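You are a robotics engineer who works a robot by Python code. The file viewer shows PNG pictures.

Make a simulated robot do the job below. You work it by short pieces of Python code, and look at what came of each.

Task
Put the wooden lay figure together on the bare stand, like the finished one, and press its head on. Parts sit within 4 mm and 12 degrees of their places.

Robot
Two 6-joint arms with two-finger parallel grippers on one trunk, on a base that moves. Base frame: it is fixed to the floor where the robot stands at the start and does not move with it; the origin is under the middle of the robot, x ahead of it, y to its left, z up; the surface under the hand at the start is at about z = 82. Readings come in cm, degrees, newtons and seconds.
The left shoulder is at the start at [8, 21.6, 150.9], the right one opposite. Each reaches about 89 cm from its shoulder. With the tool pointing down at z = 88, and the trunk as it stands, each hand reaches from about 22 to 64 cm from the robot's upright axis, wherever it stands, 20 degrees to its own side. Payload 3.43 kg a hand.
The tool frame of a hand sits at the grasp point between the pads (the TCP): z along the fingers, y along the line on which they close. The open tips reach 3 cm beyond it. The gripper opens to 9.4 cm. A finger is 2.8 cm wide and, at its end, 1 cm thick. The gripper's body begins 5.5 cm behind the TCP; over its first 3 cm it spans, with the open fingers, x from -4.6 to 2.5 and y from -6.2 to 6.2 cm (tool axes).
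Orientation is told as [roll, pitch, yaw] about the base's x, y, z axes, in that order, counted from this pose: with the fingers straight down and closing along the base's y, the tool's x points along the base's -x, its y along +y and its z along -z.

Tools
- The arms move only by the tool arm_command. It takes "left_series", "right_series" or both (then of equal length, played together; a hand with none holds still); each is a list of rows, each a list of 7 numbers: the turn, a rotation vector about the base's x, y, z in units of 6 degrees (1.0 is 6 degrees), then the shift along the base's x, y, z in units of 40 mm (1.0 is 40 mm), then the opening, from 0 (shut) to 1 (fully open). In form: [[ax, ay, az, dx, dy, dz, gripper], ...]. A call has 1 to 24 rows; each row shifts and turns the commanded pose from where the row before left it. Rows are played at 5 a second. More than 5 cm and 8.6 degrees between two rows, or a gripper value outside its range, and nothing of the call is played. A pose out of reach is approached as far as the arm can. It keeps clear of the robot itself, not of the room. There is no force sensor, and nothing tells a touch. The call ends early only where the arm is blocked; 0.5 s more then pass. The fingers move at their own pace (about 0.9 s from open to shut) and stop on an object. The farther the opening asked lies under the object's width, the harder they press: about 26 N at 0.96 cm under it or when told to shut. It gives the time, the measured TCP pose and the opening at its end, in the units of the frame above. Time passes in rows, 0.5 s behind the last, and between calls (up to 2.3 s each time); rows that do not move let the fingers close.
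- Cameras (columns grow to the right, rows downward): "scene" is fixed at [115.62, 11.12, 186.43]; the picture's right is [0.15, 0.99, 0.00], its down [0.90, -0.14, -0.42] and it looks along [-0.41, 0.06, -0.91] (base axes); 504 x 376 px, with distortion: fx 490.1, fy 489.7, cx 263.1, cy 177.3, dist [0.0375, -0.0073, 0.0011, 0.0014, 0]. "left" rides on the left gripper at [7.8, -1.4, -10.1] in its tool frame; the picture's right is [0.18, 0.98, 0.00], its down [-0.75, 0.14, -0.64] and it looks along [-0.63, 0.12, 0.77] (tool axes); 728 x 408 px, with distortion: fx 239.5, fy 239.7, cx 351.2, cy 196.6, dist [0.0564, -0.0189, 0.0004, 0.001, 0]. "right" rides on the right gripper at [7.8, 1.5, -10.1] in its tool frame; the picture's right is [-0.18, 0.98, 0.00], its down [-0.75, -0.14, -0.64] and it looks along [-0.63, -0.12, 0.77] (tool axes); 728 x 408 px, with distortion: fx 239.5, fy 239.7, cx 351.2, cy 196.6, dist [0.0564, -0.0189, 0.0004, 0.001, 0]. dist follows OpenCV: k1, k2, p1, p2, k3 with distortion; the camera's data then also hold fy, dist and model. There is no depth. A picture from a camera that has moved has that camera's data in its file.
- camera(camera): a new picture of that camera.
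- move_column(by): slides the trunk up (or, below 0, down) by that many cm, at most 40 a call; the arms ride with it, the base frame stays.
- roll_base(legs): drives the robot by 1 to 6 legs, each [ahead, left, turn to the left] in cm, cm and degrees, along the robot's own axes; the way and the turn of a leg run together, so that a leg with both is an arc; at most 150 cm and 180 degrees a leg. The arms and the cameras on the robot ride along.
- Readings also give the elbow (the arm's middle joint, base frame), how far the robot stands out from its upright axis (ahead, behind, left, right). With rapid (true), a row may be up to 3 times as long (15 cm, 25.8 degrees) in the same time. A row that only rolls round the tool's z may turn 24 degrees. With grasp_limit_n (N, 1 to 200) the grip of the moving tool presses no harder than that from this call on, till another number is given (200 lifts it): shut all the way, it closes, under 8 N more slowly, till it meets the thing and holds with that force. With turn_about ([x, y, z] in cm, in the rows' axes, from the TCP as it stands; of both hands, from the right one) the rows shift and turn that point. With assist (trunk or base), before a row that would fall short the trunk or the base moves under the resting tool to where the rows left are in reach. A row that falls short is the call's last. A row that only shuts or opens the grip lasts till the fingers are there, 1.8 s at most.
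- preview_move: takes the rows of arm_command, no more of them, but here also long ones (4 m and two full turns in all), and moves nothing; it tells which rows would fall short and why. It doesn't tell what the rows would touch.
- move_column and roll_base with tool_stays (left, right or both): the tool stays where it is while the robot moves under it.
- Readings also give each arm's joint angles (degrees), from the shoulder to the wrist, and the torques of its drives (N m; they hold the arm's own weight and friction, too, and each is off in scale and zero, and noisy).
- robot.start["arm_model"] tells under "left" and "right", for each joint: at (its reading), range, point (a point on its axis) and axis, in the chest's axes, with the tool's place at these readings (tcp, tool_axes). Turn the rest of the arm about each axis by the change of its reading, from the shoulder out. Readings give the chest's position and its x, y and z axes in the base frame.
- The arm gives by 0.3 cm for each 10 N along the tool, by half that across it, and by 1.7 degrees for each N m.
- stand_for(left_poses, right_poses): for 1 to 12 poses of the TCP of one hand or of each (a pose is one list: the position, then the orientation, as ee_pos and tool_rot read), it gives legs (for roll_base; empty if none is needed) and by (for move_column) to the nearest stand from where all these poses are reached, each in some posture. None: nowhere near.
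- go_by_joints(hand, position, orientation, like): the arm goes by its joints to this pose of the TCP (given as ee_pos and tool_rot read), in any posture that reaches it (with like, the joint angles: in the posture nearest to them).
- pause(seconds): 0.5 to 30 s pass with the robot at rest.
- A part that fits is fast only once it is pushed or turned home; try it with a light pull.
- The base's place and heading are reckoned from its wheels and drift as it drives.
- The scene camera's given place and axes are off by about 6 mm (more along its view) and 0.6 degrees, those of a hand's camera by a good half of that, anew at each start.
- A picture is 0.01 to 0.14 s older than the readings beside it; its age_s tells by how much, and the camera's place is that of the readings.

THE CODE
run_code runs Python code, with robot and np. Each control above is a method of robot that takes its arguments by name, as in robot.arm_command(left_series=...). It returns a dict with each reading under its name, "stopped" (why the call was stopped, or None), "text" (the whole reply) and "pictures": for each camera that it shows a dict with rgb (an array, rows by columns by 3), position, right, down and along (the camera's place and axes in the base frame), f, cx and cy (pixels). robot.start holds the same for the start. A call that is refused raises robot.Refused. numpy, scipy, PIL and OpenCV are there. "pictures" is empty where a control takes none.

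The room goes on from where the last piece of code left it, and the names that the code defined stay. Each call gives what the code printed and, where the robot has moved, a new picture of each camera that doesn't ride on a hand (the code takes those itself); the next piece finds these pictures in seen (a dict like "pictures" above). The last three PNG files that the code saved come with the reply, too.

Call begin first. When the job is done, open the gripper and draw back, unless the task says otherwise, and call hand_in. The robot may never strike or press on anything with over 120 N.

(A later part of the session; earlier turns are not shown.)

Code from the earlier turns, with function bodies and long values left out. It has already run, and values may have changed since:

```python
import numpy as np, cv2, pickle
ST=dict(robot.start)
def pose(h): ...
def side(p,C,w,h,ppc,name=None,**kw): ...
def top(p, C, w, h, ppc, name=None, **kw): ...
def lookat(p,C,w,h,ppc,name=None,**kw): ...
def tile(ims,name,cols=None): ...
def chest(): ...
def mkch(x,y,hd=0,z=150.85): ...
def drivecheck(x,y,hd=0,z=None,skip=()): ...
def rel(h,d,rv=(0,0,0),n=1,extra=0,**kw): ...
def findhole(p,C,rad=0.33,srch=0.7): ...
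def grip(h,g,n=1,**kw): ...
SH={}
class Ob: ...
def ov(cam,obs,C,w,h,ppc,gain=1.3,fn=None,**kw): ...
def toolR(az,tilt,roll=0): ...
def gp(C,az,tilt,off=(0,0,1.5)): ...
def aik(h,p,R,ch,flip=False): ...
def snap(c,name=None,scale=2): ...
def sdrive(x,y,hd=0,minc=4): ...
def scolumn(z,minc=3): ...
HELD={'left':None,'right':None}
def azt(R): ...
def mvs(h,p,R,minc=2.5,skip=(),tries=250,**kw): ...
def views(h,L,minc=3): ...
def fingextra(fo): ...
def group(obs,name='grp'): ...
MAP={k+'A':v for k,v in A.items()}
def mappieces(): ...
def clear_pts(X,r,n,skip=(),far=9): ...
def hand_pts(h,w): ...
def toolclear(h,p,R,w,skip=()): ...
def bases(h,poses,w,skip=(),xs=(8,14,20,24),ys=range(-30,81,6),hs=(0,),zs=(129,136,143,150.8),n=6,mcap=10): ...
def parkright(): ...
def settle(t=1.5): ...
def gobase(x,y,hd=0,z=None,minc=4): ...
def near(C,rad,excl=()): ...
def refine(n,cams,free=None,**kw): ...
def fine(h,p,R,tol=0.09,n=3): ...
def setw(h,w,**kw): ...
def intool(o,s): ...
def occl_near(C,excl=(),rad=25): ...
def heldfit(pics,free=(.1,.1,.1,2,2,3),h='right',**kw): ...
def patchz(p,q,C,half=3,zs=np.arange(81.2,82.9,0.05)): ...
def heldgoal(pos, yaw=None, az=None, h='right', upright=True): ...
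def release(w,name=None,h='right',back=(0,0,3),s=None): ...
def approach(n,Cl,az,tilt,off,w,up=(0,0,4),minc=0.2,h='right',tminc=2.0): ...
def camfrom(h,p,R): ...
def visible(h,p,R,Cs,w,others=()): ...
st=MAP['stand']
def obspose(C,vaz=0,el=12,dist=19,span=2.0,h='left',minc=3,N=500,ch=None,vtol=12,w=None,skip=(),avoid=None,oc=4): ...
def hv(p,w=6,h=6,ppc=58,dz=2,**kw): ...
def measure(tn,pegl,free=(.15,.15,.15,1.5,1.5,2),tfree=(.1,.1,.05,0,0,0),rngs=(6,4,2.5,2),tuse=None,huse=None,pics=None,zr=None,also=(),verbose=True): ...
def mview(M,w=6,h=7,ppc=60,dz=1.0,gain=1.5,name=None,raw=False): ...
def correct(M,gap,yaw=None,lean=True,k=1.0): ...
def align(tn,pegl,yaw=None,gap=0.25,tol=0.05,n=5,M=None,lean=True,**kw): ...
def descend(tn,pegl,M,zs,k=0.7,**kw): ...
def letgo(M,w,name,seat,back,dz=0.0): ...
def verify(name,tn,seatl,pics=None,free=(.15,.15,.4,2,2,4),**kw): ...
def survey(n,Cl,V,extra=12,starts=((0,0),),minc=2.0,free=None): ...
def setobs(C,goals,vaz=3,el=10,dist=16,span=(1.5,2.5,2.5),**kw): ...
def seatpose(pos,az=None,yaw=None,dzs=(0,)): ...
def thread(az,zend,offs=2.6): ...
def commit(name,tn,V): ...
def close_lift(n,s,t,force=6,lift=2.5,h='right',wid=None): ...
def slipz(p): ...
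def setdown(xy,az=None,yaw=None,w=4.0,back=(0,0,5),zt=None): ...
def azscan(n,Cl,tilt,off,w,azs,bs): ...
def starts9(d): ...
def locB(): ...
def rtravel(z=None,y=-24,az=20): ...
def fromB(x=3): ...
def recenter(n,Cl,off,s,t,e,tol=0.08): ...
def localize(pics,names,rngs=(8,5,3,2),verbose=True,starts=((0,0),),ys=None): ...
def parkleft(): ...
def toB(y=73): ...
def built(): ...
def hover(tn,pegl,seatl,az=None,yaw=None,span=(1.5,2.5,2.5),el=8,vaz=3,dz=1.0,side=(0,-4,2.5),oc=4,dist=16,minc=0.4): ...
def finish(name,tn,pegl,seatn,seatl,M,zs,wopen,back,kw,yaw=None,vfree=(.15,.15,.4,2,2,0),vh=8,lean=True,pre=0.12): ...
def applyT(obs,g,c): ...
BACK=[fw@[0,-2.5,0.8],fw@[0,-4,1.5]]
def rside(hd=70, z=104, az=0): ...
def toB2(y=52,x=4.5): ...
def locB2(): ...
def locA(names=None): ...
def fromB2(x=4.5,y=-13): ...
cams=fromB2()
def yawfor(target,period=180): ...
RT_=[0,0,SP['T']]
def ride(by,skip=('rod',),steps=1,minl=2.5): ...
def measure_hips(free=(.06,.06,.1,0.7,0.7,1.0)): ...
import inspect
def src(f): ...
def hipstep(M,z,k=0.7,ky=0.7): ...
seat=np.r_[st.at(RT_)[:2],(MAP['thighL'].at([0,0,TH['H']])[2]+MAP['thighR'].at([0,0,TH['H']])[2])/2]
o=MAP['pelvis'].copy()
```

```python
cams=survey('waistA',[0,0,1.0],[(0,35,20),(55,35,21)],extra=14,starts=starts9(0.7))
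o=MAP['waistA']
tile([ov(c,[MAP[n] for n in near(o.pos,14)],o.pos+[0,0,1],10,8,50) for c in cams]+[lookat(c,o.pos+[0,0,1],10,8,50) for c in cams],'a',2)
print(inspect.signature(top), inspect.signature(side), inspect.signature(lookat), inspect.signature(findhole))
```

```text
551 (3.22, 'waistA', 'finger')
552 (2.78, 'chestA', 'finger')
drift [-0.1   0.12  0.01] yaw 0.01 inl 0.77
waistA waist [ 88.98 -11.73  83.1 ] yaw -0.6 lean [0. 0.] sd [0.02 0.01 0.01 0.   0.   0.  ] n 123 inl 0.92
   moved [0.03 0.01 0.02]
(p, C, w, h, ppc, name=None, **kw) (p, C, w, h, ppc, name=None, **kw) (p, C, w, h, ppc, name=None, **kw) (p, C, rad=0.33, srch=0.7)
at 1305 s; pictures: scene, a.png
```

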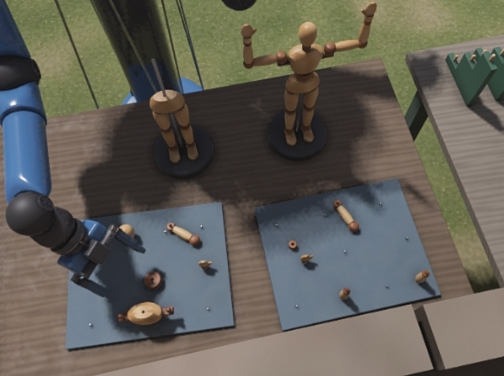

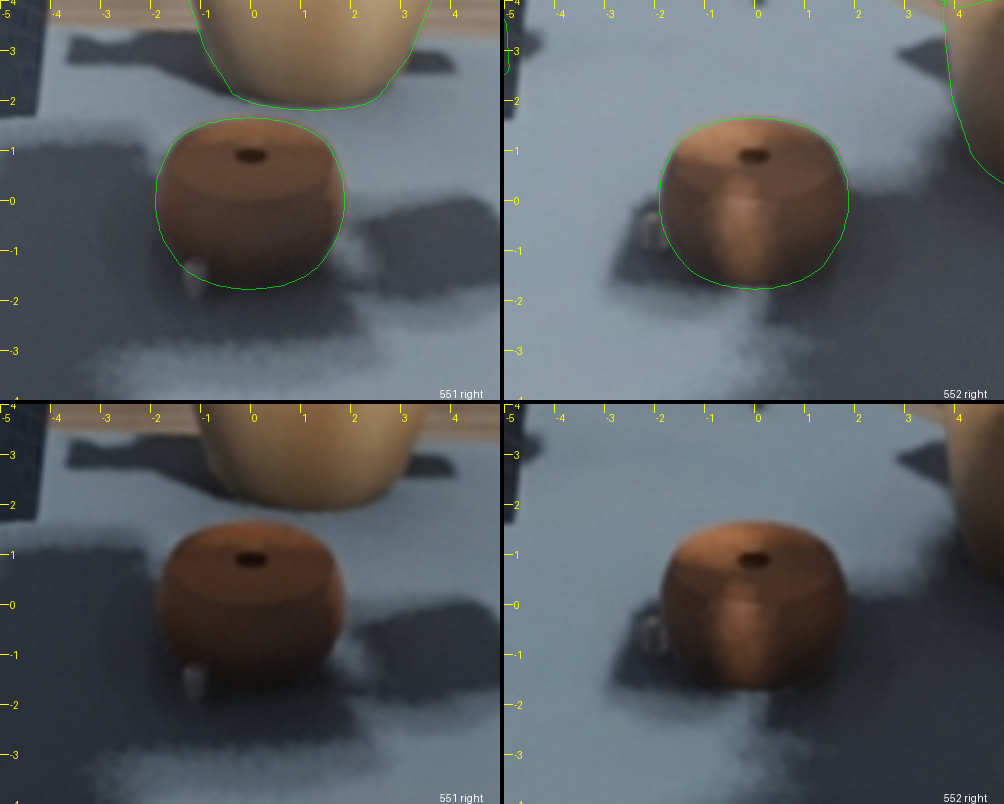

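```python
Cl=[0,0,1.05];off=(0.88,0,2.45)
azscan('waistA',Cl,45,off,5.4,(-10,0,5,10),[(21.86,-13.67,0,137)])
s,t,e=approach('waistA',Cl,3,45,off,5.4,up=(0,0,4),minc=0.15)
s,t,e=recenter('waistA',Cl,off,s,t,e)
tile([ov(s,[t],t.pos+[0,0,1],10,8,50)],'a',1)
print(toolclear('right',*pose('right'),5.4)[:3])
```

```text
-10 [(0.39, 'trayA', 'finger'), (1.96, 'uarmA', 'cam')] [(32, (5.94, 'thighR'))]
0 [(0.39, 'trayA', 'finger'), (2.88, 'headA', 'body')] [(29, (7.7, 'thighR'))]
5 [(0.39, 'trayA', 'finger'), (2.94, 'headA', 'cam')] [(28, (8.66, 'thighR'))]
10 [(0.39, 'trayA', 'finger'), (1.98, 'headA', 'cam')] [(27, (9.67, 'headA'))]
at grasp [(0.39, 'trayA', 'finger'), (0.84, 'waistA', 'finger'), (1.39, 'table', 'finger')]
pre (2.68, 'chestA', 'finger')
down [(0.4, 'trayA', 'finger'), (0.83, 'waistA', 'finger'), (1.4, 'table', 'finger')]
pose err [-0.01  0.14  0.11] part in tool - wanted [-0.09  0.09 -0.08] inl 0.80
recentre [-0.08  0.01 -0.01]
[(0.31, 'trayA', 'finger'), (0.83, 'waistA', 'finger'), (1.31, 'table', 'finger')]
at 1314 s; pictures: scene, a.png
```

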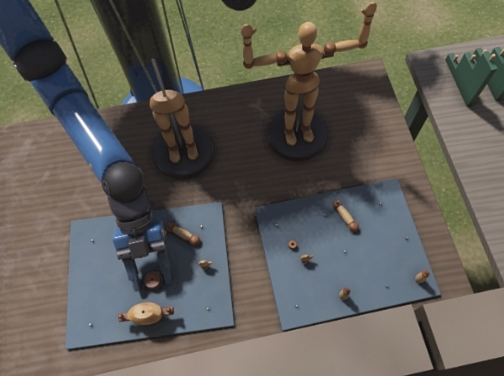

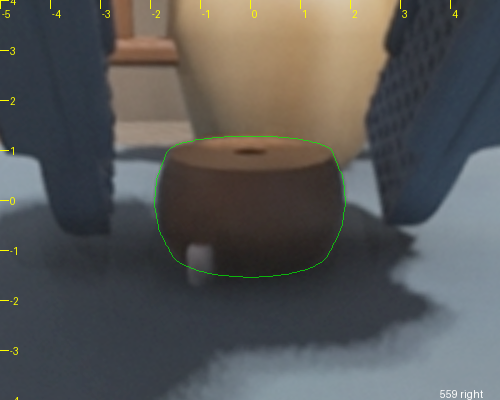

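```python
s1,s2=close_lift('waistA',s,t,wid=3.25,lift=3)
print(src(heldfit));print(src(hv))
rel('right',[0,0,5],n=5,extra=1);s3=snap('right')
heldfit([s2,s3],dv=(0,0),free=(.1,.1,.2,1,1,0))
tile([hv(p) for p in (s1,s2,s3)],'a',3)
```

```text
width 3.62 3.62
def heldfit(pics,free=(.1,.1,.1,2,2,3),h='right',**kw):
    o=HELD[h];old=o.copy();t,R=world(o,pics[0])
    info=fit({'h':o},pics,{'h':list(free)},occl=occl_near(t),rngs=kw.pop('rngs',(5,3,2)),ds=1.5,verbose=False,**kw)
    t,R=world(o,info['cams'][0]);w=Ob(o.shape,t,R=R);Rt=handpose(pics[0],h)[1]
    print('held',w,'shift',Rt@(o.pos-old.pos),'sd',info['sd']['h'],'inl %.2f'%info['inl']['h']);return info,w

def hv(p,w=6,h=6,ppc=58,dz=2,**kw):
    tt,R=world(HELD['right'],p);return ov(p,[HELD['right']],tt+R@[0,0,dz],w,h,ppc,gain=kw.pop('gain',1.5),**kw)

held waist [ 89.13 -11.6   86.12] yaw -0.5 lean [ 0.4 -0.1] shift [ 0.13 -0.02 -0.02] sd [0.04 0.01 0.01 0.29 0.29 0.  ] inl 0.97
at 1319 s; pictures: scene, a.png
```

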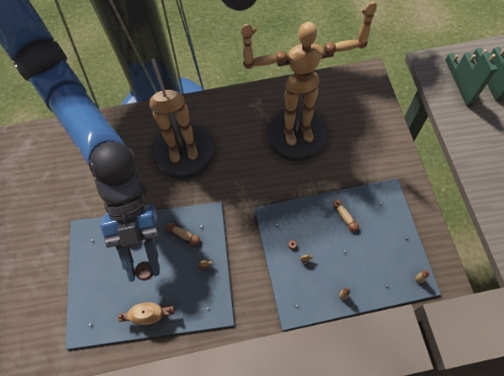

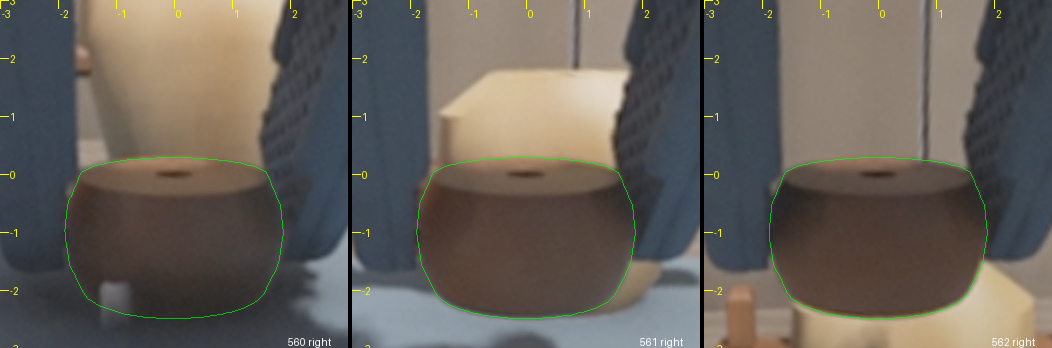

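```python
import linecache
print(rtravel(z=106))
gobase(0,-13,0,150.8)
cams=locA()
hover('stand',RT_,RT_,az=st.yaw+90,span=(2,3,2.5),el=0,side=(0,-5,2.5),dz=1.2,dist=17)
kw=dict(free=(.08,.12,.1,1.0,1.0,0),tfree=(.07,.07,.1,0,0,0),tuse=[1],rngs=(4,2.5,1.5))
M=measure('stand',RT_,**kw)
tile(mview(M,w=8,h=8,ppc=60,dz=0.5),'a',2)
```

```text
(5.58, 'chestA', 'held')
{'left': (22.98, 'fig', 'elbow'), 'right': (26.47, 'table', 'upper')}
base [-0.75, -12.67, 0.4] [-1.04, -12.55, 150.46]
drift [ 0.16  0.05 -0.05] yaw -0.04 inl 0.79
seat clearance [(1.65, 'rod', 'finger')]
observer (0, -2, 17.7, 9) (7.22, 'fig', 'finger')
(4.0, 'rod', 'held')
drift [-0.11 -0.13 -0.02] yaw 0.00 inl 0.91
held waist [ 58.84  -7.07 119.47] yaw 88.8 lean [ 0.5 -0.5] shift [ 0.  0. -0.] sd [0.01 0.04 0.01 0.31 0.26 0.01] inl 0.98
(0.49, 'rod', 'held')
off [ 0.01 -0.21  1.17] lean [ 0.9 -0.4] yaw 88.8 | in-hand shift [-0.02 -0.05  0.02] target moved [0.03 0.06 0.09] inl 0.98 0.91 sd [0.04 0.04] [0.03 0.04]
at 1347 s; pictures: scene, a.png
```

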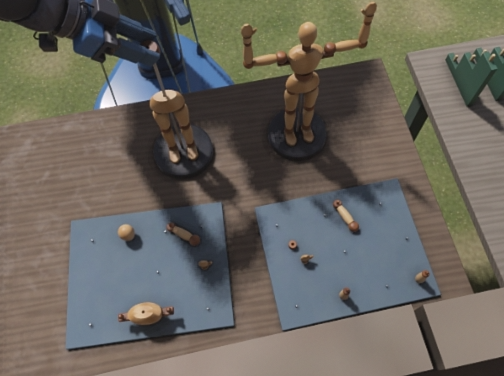

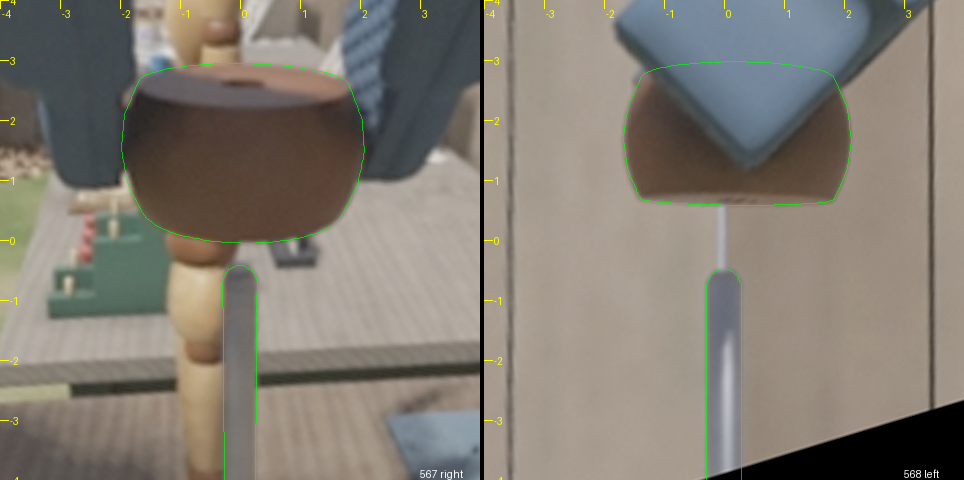

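```python
M=align('stand',RT_,M=M,gap=0.25,tol=0.07,n=4,**kw);ims=mview(M,w=6,h=7,ppc=40,dz=0.5)
if np.linalg.norm(M['off'][:2])<0.11:
    M=descend('stand',RT_,M,[-0.1,-0.45,-0.9,-1.6,-2.6],**kw);ims+=mview(M,w=6,h=7,ppc=40,dz=-1)
tile(ims,'a',4)
```

```text
off [ 0.   -0.01  0.22] lean [ 0.7 -0.3] yaw 88.8 | in-hand shift [-0.    0.02 -0.01] target moved [0.03 0.05 0.08] inl 0.98 0.96 sd [0.04 0.04] [0.03 0.04]
off [-0.01  0.05  0.01] lean [-0.4  0.1] yaw 88.7 | in-hand shift [ 0.   -0.04  0.01] target moved [0.01 0.06 0.04] inl 0.93 0.91 sd [0.04 0.04] [0.03 0.04]
off [ 0.06  0.   -0.32] lean [-0.1  0.2] yaw 88.9 | in-hand shift [-0.    0.02  0.  ] target moved [ 0.08  0.05 -0.  ] inl 0.98 0.96 sd [0.04 0.04] [0.03 0.04]
off [ 0.01  0.   -0.98] lean [-0.3  0.1] yaw 88.8 | in-hand shift [ 0.02  0.01 -0.01] target moved [0.04 0.06 0.  ] inl 0.99 0.94 sd [0.04 0.04] [0.03 0.04]
off [ 0.06  0.04 -1.65] lean [-0.1  0.3] yaw 88.7 | in-hand shift [-0.01 -0.02  0.  ] target moved [0.05 0.05 0.  ] inl 0.96 0.95 sd [0.04 0.04] [0.03 0.04]
off [ 0.06 -0.02 -2.67] lean [-0.3  0.3] yaw 88.8 | in-hand shift [ 0.    0.01 -0.  ] target moved [0.01 0.05 0.11] inl 0.99 0.93 sd [0.04 0.04] [0.03 0.04]
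at 1354 s; pictures: scene, a.png
```

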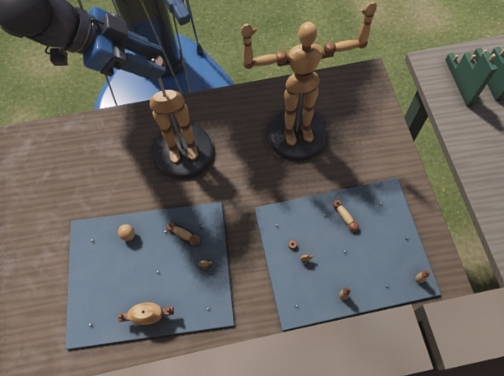

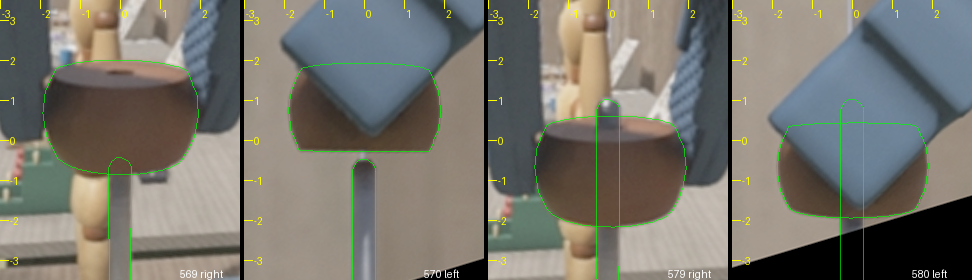

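```python
PV=SH['pelvis'][0];ztop=MAP['pelvis'].pos[2]+PV['H'];print(ztop,M['w'].pos)
p0,R0=pose('right');print(toolclear('right',p0+[0,0,ztop-M['w'].pos[2]],R0,5.4,skip=('rod',))[:3])
ride(ztop+0.7-M['w'].pos[2],steps=3)
kw2=dict(free=(.06,.08,.1,1.0,1.0,0),tfree=(.05,.05,.05,0,0,0),rngs=(4,2.5,1.5))
M=measure('pelvis',[0,0,PV['H']],**kw2)
tile(mview(M,w=8,h=8,ppc=60,dz=0.5),'a',2)
```

```text
106.17598966646221 [ 58.77  -2.4  114.58]
[(1.43, 'pelvis', 'finger'), (4.0, 'thighR', 'finger'), (4.12, 'thighL', 'finger')]
{'left': (7.76, 'pelvis', 'finger'), 'right': (0.0, 'pelvis', 'held')}
moved [-0.01 -0.05 -2.59] 3.62
moved [-0.01  0.1  -2.38] 3.62
moved [ 0.07 -0.08 -2.59] 3.62
off [-0.    0.06  0.78] lean [-0.7  0.6] yaw 88.8 | in-hand shift [ 0.01 -0.   -0.01] target moved [ 0.06 -0.02 -0.02] inl 0.96 0.90 sd [0.03 0.03] [0.03 0.03]
at 1359 s; pictures: scene, a.png
```

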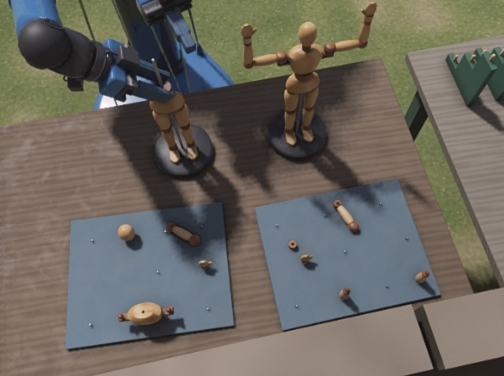

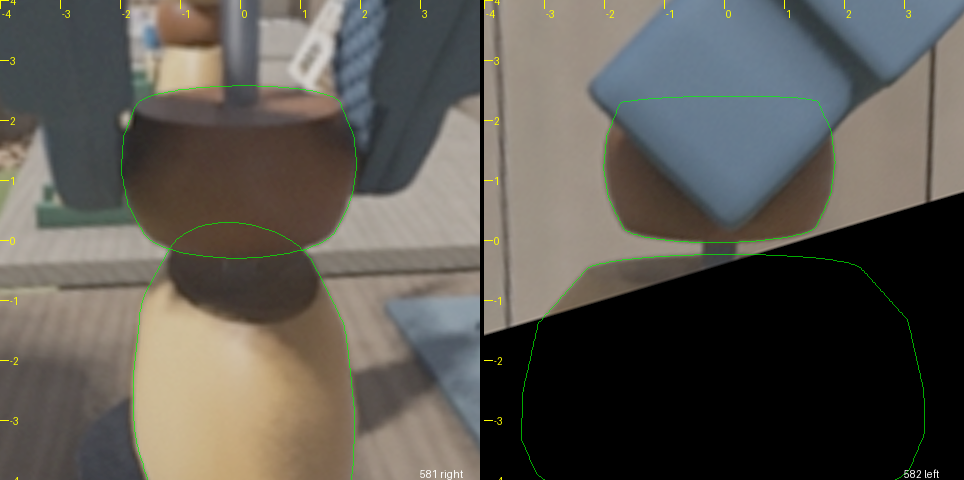

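```python
M=descend('pelvis',[0,0,PV['H']],M,[0.2],**kw2)
seat=MAP['pelvis'].at([0,0,PV['H']])
letgo(M,5.4,'waist',seat,BACK,dz=-max(0,min(M['off'][2]-0.08,0.25)));grip('right',1)
V=verify('waist','pelvis',[0,0,PV['H']],free=(.1,.1,.3,1,1,0))
tile(mview(V,w=8,h=8,ppc=55,dz=0.5,raw=True),'a',2)
```

```text
off [0.04 0.02 0.23] lean [-0.8  0.7] yaw 88.7 | in-hand shift [-0. -0. -0.] target moved [ 0.05 -0.01 -0.04] inl 0.98 0.81 sd [0.03 0.03] [0.03 0.03]
seat error [-0.    0.02  0.01] lean [0.3 0.3] yaw 88.7 inl 0.93 0.92 z 106.17
at 1365 s; pictures: scene, a.png
```

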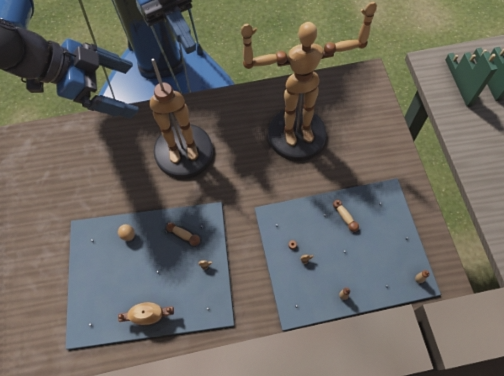

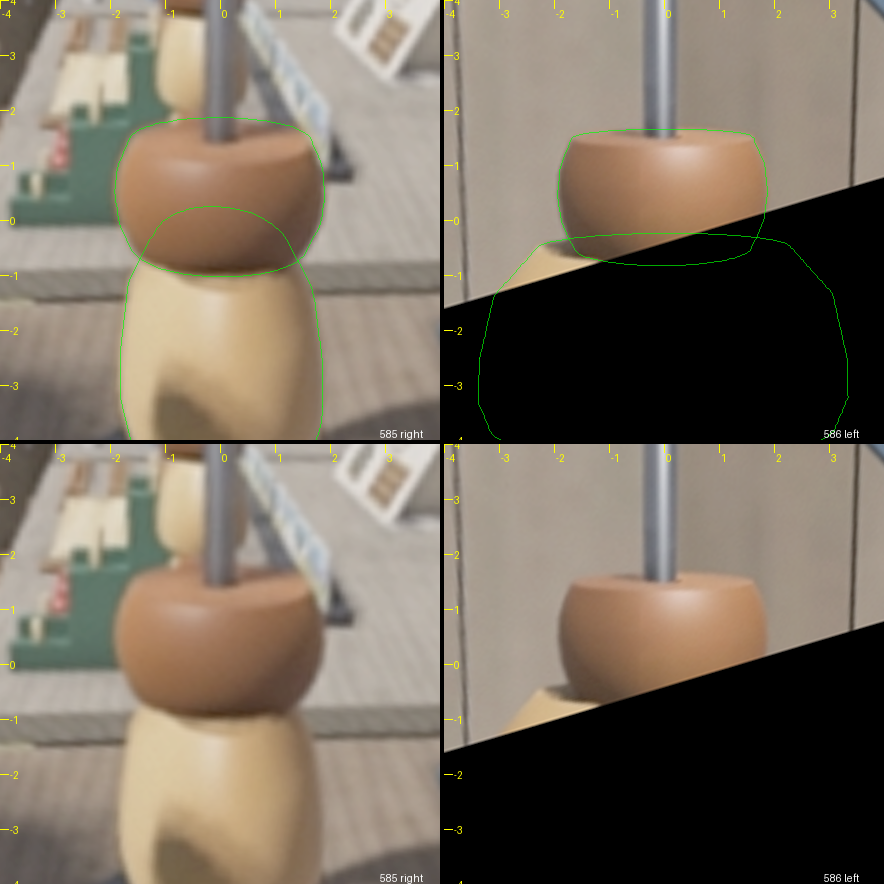

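```python
commit('waist','pelvis',V)
import time
t0=time.time()
o=MAP['chestA'];print(o)
Cl=[0,0,4.5];off=(0,0,1.7)
for tl in (45,35,25):
    g1=gp(o.at(Cl),o.yaw+90,tl,off);g2=(g1[0]+[0,0,4],g1[1])
    print(tl,toolclear('right',*g1,6,skip=('chestA',))[:3])
    print(bases('right',[g1,g2],6,skip=('chestA',),xs=(20,24,27),ys=range(-25,8,8),hs=(0,15,30),zs=(122,129,136),n=4))
    H0=Ob('chest',[0,0,0]);
    for z in (119.5,108.2):
        g=gp([58.8,-2.4,z+4.5],92.5,tl,off);print('  place',z,[round(aik('right',*g,mkch(bx,by,0,cz))[1]) for bx,by,cz in((0,-13,150.8),(0,-13,142),(-5,-13,150.8),(-10,-13,150.8),(0,-5,150.8),(-8,-3,150.8))])
print(time.time()-t0)
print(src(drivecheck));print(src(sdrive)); print(ST['stands out'])
```

```text
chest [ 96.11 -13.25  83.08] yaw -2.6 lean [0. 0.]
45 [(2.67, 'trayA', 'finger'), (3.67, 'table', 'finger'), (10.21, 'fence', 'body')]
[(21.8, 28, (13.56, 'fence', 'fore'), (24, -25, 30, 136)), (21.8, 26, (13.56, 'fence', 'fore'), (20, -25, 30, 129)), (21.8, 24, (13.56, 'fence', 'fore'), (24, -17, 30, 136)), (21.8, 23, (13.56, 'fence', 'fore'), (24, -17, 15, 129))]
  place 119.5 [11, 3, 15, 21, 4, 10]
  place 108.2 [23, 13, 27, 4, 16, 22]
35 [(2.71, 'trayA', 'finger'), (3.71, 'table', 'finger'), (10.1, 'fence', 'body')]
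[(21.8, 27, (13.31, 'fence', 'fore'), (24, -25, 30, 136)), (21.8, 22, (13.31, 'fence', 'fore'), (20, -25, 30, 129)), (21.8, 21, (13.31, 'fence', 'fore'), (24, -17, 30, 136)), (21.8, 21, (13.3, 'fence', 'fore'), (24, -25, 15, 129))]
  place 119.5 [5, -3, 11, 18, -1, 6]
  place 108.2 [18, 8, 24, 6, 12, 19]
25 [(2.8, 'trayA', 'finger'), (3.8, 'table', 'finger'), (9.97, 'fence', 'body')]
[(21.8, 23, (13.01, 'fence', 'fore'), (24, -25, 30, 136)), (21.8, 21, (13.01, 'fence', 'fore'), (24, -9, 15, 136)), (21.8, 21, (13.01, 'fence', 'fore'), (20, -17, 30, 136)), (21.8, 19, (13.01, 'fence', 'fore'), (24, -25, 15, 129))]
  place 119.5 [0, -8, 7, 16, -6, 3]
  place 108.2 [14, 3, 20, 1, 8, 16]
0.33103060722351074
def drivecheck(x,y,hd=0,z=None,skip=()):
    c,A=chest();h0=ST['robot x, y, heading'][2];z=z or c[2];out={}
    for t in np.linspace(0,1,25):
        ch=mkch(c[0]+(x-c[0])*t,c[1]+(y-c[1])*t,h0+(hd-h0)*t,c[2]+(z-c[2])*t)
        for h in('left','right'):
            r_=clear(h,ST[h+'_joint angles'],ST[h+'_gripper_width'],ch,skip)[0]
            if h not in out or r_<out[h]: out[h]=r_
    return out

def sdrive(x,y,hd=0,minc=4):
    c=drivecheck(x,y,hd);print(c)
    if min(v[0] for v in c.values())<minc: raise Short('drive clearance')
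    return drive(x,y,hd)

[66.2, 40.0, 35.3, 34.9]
at 1365 s; pictures: none, as the robot has not moved
```

```python
g1=gp(o.at(Cl),o.yaw+90,45,off);g2=(g1[0]+[0,0,5],g1[1])
for b_ in((20,-17,20,132),(20,-17,25,132),(20,-17,25,136),(20,-13,25,134),(20,-20,25,134)):
    print(b_,[round(aik('right',*g,mkch(*b_))[1]) for g in(g1,g2)])
print(parkleft());print(rtravel(z=106,y=-28))
gobase(4,-18,0);c_=chest()[0];gobase(c_[0],c_[1],25);gobase(20,-18,25,134)
cams=survey('chestA',[0,0,3.5],[(15,35,24),(50,35,24),(87,38,24)],extra=20,starts=starts9(0.8))
o=MAP['chestA']
tile([ov(c,[MAP[n] for n in near(o.pos,14)],o.pos+[0,0,3],13,10,38) for c in cams],'a',2)
for c_ in cams:
    f=findhole(c_,o.at([0,0,6.2]),srch=0.5);print(o.R.T@(f[3]-o.pos),round(f[1],2))
```

```text
(20, -17, 20, 132) [7, 21]
(20, -17, 25, 132) [18, 24]
(20, -17, 25, 136) [3, 20]
(20, -13, 25, 134) [13, 24]
(20, -20, 25, 134) [10, 23]
(7.95, 'fig', 'finger')
(6.47, 'waist', 'finger')
{'left': (28.72, 'table', 'upper'), 'right': (20.87, 'table', 'finger')}
base [4.57, -17.88, -0.2] [4.44, -18.39, 142.8]
{'left': (28.51, 'table', 'upper'), 'right': (12.83, 'pelvis', 'finger')}
base [4.54, -17.99, 24.6] [4.24, -17.92, 142.83]
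{'left': (26.99, 'table', 'upper'), 'right': (12.6, 'pelvis', 'finger')}
base [19.65, -17.87, 25.1] [19.64, -17.91, 142.83]
587 (5.59, 'headA', 'finger')
588 (6.01, 'chestA', 'finger')
589 (5.54, 'chestA', 'finger')
drift [ 0.12 -0.47 -0.  ] yaw -0.42 inl 0.82
chestA chest [ 96.19 -13.8   83.08] yaw -3.3 lean [0. 0.] sd [0.01 0.01 0.01 0.   0.   0.09] n 614 inl 0.81
   moved [-0. -0.  0.]
[ 0.   -0.03  6.2 ] 0.24
[ 0.   -0.03  6.2 ] 0.31
[-0.    0.06  6.2 ] 0.35
at 1396 s; pictures: scene, a.png
```

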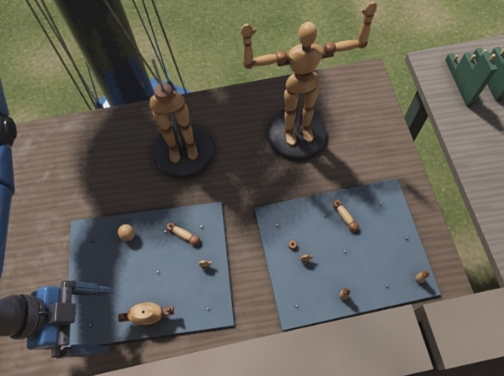

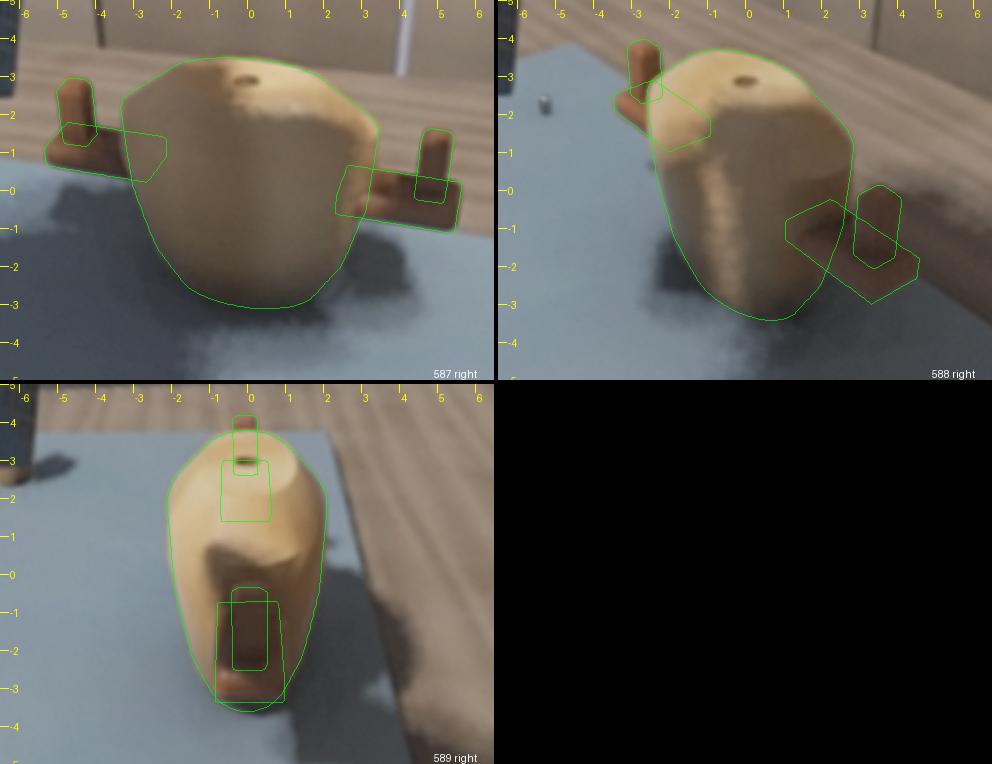

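```python
Cl=[0,0,4.5];off=(0,0,1.5)
s,t,e=approach('chestA',Cl,o.yaw+90,45,off,6.2,up=(0,0,5),minc=0.5)
s,t,e=recenter('chestA',Cl,off,s,t,e)
print(t,azt(s['tR']))
tile([ov(s,[t],t.pos+[0,0,3.5],11,10,45)],'a',1)
```

```text
at grasp [(1.11, 'chestA', 'finger'), (2.53, 'trayA', 'finger'), (3.53, 'table', 'finger')]
pre (3.64, 'chestA', 'finger')
down [(1.11, 'chestA', 'finger'), (2.53, 'trayA', 'finger'), (3.53, 'table', 'finger')]
pose err [0.03 0.15 0.13] part in tool - wanted [-0.22 -0.08  0.05] inl 0.73
recentre [ 0.02  0.02 -0.02]
chest [ 96.25 -13.75  83.12] yaw -2.5 lean [0. 0.] (np.float64(86.52383542175373), np.float64(44.95098952125679))
at 1403 s; pictures: scene, a.png
```

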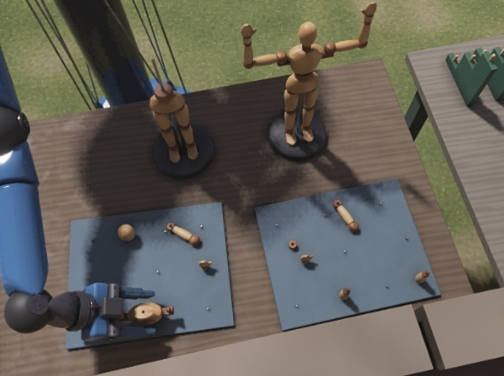

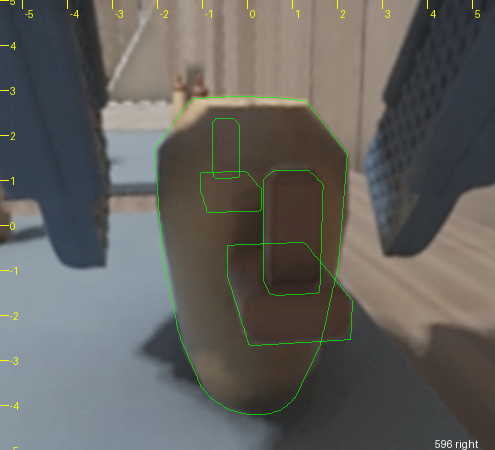

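```python
s1,s2=close_lift('chestA',s,t,wid=3.3,lift=3)
rel('right',[0,0,6],n=5,extra=1);s3=snap('right')
heldfit([s2,s3],dv=(0,0),free=(.1,.1,.1,1,1,1))
tile([hv(p,8,9,40,dz=3) for p in (s1,s2,s3)],'a',3)
```

```text
width 3.95 3.95
held chest [ 96.23 -13.59  86.07] yaw -3.1 lean [1.6 0.5] shift [ 0.08  0.24 -0.12] sd [0.01 0.02 0.01 0.06 0.13 0.1 ] inl 0.59
at 1408 s; pictures: scene, a.png
```

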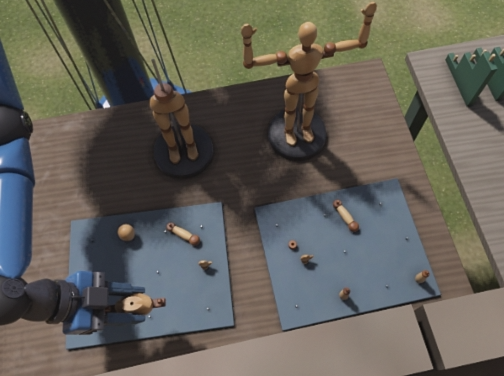

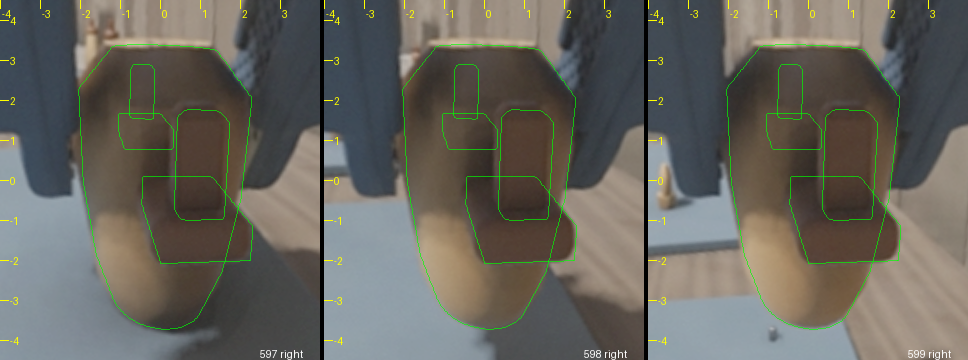

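```python
HELD['right']=intool(t,s);HELD['right'].name='chestA'
print(mvs('right',pose('right')[0]+[-6,-10,8],toolR(70,45),minc=2.5))
scolumn(142);gobase(-5,-15,25);c_=chest()[0];gobase(c_[0],c_[1],0,150.8)
print(pose('right')[0],ST['right_gripper_width'])
ids=[]
S0=MAP['stand'].pos*[1,1,0]
for p_,az in(([-7,-21,106],40),([2,-24,106],72)):
    mvs('right',S0+p_,toolR(az,45),minc=3.5);ids.append(snap('right')['id'])
cams=localize(ids,built()+['fig'],starts=starts9(0.8)+[(a*1.6,b*1.6) for a,b in((1,0),(-1,0),(0,1),(0,-1))],ys=1.0)
tile([ov(c_,[MAP[n] for n in built()],st.at([0,0,14]),16,32,14) for c_ in cams]+[hv(cams[0],8,9,45,dz=3)],'a',3)
print(st)
```

```text
(11.06, 'fence', 'body')
{'left': (27.53, 'table', 'upper'), 'right': (13.88, 'pelvis', 'held')}
base [-4.93, -15.25, 24.8] [-4.92, -15.34, 141.93]
{'left': (41.48, 'table', 'upper'), 'right': (16.32, 'rod', 'held')}
base [-4.49, -15.56, 0.4] [-4.53, -15.48, 150.76]
[ 56.65 -51.46 122.59] 3.95
drift [-0.06  0.36 -0.04] yaw 0.40 inl 0.77
stand [58.82 -2.34 84.24] yaw 2.4 lean [0. 0.]
at 1427 s; pictures: scene, a.png
```

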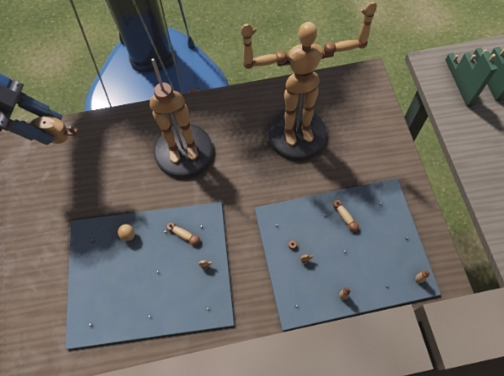

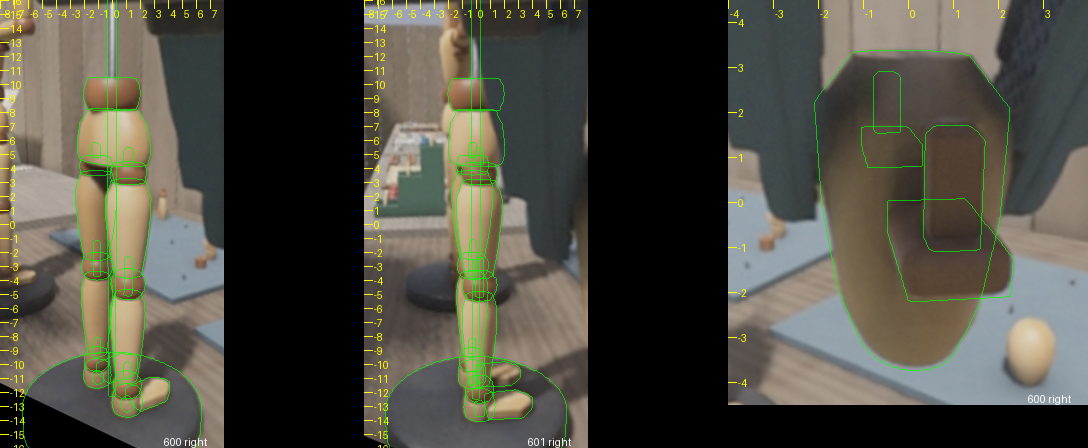

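```python
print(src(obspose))
cy=yawfor(st.yaw);print(cy)
hover('stand',RT_,RT_,yaw=cy,span=(2,5.6,5.5),el=0,side=(0,-6,2.5),dz=1.2,dist=19)
kw=dict(free=(.08,.12,.1,1.2,1.2,1.0),tfree=(.07,.07,.1,0,0,0),tuse=[1],rngs=(4,2.5,1.5))
M=measure('stand',RT_,**kw)
tile(mview(M,w=12,h=11,ppc=42,dz=3),'a',2)
```

```text
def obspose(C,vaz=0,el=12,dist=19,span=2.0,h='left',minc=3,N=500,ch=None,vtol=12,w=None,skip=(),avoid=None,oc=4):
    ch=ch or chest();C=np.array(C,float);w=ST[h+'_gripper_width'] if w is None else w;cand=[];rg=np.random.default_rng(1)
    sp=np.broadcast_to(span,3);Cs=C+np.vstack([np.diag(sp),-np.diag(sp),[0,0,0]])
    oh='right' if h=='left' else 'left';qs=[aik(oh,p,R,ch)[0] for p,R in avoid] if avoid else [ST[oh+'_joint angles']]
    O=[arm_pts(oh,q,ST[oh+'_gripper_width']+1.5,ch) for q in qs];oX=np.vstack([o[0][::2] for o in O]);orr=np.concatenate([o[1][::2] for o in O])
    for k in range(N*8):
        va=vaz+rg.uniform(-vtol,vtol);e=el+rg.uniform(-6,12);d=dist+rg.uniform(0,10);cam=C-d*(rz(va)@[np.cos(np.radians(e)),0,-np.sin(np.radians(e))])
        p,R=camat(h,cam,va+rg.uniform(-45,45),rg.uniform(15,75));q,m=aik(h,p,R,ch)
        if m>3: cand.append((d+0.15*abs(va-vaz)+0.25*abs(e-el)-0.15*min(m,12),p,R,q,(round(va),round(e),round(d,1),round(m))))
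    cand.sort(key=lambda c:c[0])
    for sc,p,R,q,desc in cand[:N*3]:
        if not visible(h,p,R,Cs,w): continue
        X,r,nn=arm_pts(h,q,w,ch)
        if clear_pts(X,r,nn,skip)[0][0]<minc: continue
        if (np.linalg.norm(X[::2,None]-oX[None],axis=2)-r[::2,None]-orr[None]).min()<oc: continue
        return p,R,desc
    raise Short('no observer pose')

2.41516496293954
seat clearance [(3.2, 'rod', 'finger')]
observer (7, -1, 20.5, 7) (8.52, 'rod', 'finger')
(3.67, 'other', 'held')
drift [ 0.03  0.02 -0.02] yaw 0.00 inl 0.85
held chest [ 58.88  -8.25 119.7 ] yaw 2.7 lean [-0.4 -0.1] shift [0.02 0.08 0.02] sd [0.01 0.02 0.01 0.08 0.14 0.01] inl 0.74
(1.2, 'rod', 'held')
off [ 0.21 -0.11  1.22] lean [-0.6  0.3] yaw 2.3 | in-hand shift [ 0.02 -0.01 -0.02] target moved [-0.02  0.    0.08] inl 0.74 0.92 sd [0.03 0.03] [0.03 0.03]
at 1441 s; pictures: scene, a.png
```

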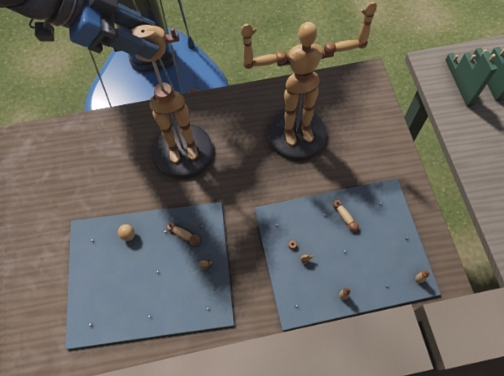

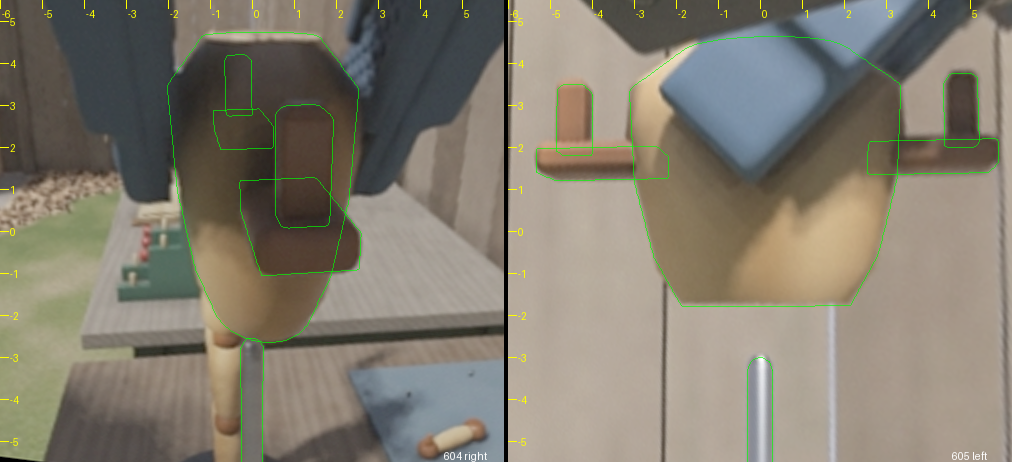

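```python
M=align('stand',RT_,yaw=st.yaw,M=M,gap=0.25,tol=0.07,n=4,**kw);ims=mview(M,w=12,h=11,ppc=22,dz=3)
if np.linalg.norm(M['off'][:2])<0.11:
    M=descend('stand',RT_,M,[-0.1,-0.45,-0.9,-1.6,-2.6,-3.8],**kw);ims+=mview(M,w=12,h=11,ppc=22,dz=-1)
tile(ims,'a',4)
```

```text
off [0.06 0.07 0.23] lean [0.3 0.6] yaw 1.7 | in-hand shift [-0.   -0.07 -0.02] target moved [-0.    0.01  0.09] inl 0.69 0.97 sd [0.03 0.03] [0.03 0.03]
off [-0.04  0.    0.3 ] lean [ 0.5 -0.1] yaw 2.6 | in-hand shift [-0.01  0.02 -0.02] target moved [-0.04 -0.01  0.07] inl 0.68 0.96 sd [0.03 0.03] [0.03 0.03]
off [-0.05 -0.01  0.  ] lean [ 0.5 -0.3] yaw 2.6 | in-hand shift [0.   0.02 0.02] target moved [-0.05  0.01  0.03] inl 0.70 0.93 sd [0.03 0.03] [0.03 0.03]
off [ 0.02 -0.03 -0.5 ] lean [ 0.5 -0.8] yaw 2.7 | in-hand shift [-0.    0.02  0.03] target moved [-0.05  0.    0.  ] inl 0.72 0.90 sd [0.03 0.03] [0.03 0.03]
off [ 0.02  0.02 -0.91] lean [ 0.3 -0.7] yaw 2.7 | in-hand shift [ 0.  0. -0.] target moved [-0.05 -0.01  0.  ] inl 0.70 0.93 sd [0.03 0.03] [0.03 0.03]
off [ 0.03  0.01 -1.52] lean [ 0.5 -0.4] yaw 2.4 | in-hand shift [-0.   -0.07  0.01] target moved [-0.04  0.02  0.  ] inl 0.69 0.94 sd [0.03 0.03] [0.03 0.03]
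off [ 0.02  0.02 -2.55] lean [ 0.  -0.3] yaw 3.1 | in-hand shift [ 0.    0.05 -0.01] target moved [-0.02  0.02  0.  ] inl 0.72 0.90 sd [0.03 0.03] [0.03 0.03]
off [-0.03  0.01 -3.96] lean [-0.1  0.1] yaw 3.0 | in-hand shift [-0.01 -0.04  0.01] target moved [-0.03  0.03  0.  ] inl 0.72 0.93 sd [0.03 0.03] [0.03 0.03]
at 1450 s; pictures: scene, a.png
```

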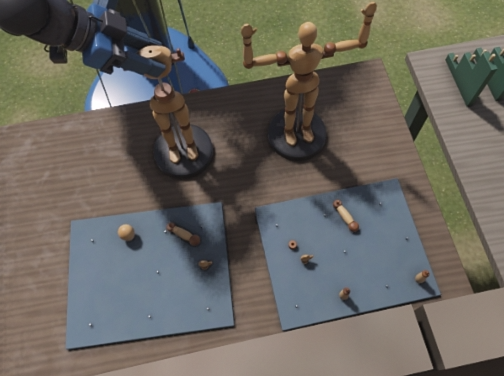

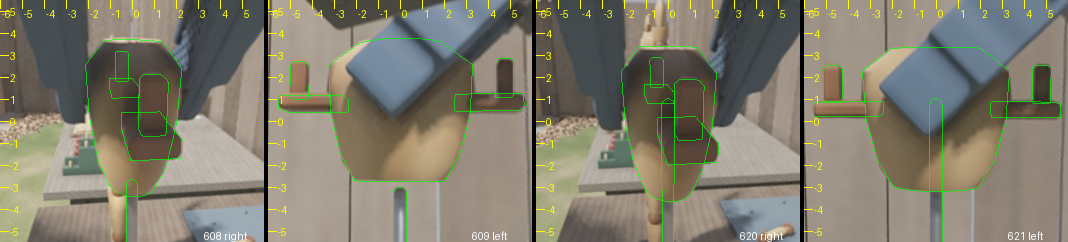

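```python
WS=SH['waist'][0];ztop=MAP['waist'].pos[2]+WS['H'];print(ztop,M['w'].pos)
ride(ztop+0.7-M['w'].pos[2],steps=3,skip=('rod',))
kw2=dict(free=(.06,.08,.1,1.0,1.0,0.7),tfree=(.05,.05,.05,0,0,0),rngs=(4,2.5,1.5))
M=measure('waist',[0,0,WS['H']],**kw2)
tile(mview(M,w=12,h=12,ppc=42,dz=3),'a',2)
```

```text
108.18984176260935 [ 58.79  -2.28 113.19]
{'left': (10.09, 'waist', 'finger'), 'right': (0.7, 'waist', 'held')}
moved [ 0.04  0.01 -1.54] 3.95
moved [ 0.05 -0.07 -1.46] 3.95
moved [-0.02  0.03 -1.36] 3.95
off [-0.02  0.05  0.75] lean [-0.1  0.2] yaw 2.9 | in-hand shift [ 0.01 -0.   -0.01] target moved [-0.   -0.04 -0.05] inl 0.71 0.86 sd [0.03 0.03] [0.03 0.03]
at 1455 s; pictures: scene, a.png
```

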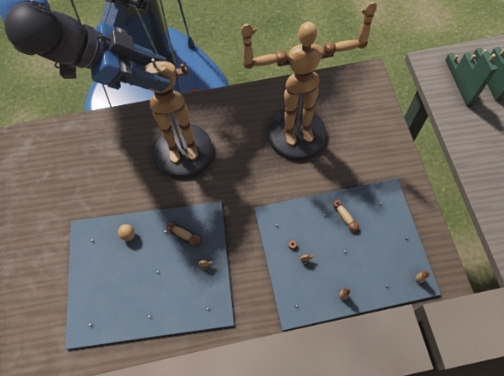

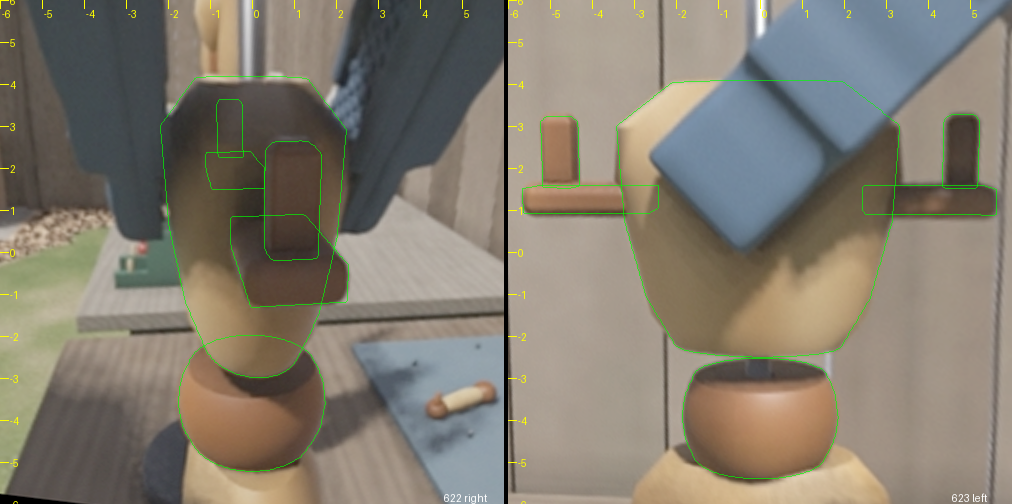

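```python
correct(M,0.25,yaw=2.3,lean=False,k=0.7);M=measure('waist',[0,0,WS['H']],**kw2)
seat=MAP['waist'].at([0,0,WS['H']])
letgo(M,6.0,'chest',seat,[np.array([0.11,-2.5,1.5]),np.array([0.2,-5,3.5])],dz=-max(0,min(M['off'][2]-0.06,0.3)));grip('right',1)
V=verify('chest','waist',[0,0,WS['H']],free=(.1,.1,.3,1,1,2))
tile(mview(V,w=12,h=12,ppc=42,dz=3),'a',2)
```

```text
off [0.01 0.06 0.27] lean [ 0. -0.] yaw 2.6 | in-hand shift [0.   0.01 0.  ] target moved [-0.04 -0.03 -0.04] inl 0.72 0.90 sd [0.03 0.03] [0.03 0.03]
seat error [ 0.01  0.03 -0.03] lean [-0.4  0.5] yaw 2.0 inl 0.67 0.85 z 108.14
at 1462 s; pictures: scene, a.png
```

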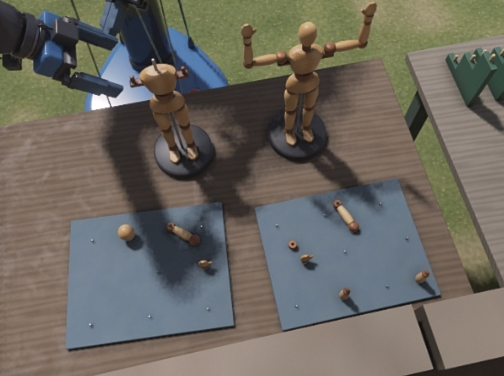

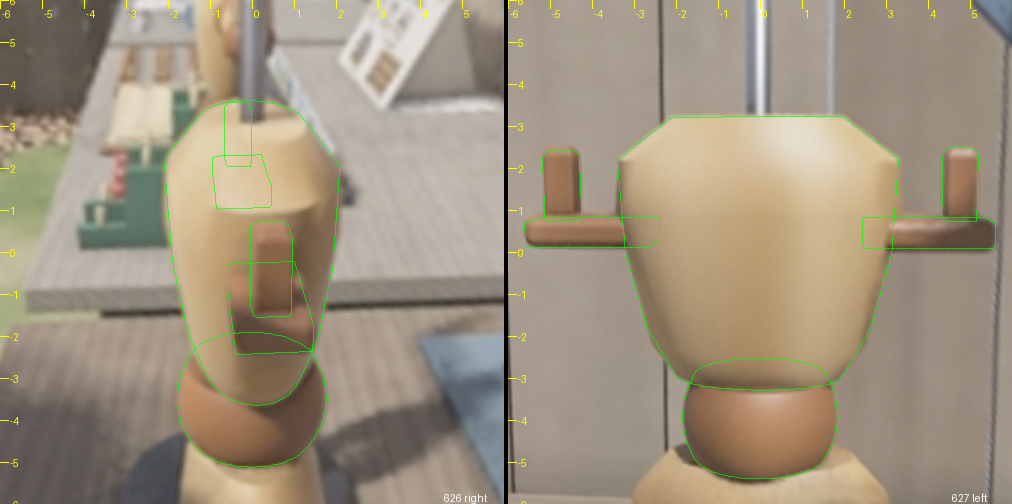

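```python
commit('chest','waist',V)
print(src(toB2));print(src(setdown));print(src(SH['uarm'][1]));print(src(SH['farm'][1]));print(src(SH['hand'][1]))
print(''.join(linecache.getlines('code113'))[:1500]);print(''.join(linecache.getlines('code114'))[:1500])
```

```text
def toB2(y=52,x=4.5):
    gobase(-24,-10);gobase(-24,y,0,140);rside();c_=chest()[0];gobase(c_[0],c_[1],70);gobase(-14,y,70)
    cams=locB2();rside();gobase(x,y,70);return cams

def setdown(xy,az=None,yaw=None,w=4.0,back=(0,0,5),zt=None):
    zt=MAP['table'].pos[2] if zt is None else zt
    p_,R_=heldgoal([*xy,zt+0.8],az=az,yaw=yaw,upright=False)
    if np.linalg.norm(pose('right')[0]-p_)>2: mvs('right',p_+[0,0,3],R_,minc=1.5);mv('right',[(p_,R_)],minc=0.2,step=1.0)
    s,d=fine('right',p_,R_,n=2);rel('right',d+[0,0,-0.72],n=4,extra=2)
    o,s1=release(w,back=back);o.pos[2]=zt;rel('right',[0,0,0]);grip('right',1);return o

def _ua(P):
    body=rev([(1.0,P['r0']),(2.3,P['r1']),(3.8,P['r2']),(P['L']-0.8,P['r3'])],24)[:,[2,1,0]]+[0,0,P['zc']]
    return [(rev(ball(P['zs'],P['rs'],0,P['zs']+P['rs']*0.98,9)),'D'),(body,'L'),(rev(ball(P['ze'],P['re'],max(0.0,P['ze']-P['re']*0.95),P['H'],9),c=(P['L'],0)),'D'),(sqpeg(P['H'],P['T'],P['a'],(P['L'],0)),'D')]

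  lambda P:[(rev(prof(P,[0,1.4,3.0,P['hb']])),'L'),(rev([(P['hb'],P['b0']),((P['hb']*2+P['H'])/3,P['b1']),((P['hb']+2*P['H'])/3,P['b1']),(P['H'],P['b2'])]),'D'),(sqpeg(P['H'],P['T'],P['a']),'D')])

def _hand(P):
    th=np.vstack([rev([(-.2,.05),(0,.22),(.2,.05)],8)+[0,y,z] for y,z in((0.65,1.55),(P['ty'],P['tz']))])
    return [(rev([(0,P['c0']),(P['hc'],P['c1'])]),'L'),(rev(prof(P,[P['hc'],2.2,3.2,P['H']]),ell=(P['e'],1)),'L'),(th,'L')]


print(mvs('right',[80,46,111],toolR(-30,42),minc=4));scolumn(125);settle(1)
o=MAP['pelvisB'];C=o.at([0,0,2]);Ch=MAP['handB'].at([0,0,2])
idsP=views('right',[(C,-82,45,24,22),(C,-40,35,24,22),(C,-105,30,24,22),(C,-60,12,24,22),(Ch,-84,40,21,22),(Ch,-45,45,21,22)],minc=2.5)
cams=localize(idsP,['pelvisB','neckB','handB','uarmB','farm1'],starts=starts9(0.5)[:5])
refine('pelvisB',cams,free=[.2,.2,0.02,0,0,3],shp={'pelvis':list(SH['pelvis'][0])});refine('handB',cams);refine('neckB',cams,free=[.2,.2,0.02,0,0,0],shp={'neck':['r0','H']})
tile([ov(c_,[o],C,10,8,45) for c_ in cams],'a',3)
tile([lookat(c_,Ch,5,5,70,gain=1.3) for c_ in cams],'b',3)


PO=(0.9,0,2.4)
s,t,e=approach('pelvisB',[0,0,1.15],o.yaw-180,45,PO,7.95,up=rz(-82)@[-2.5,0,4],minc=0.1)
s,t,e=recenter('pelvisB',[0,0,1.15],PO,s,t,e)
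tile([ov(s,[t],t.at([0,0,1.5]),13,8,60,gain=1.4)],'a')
at 1462 s; pictures: none, as the robot has not moved
```

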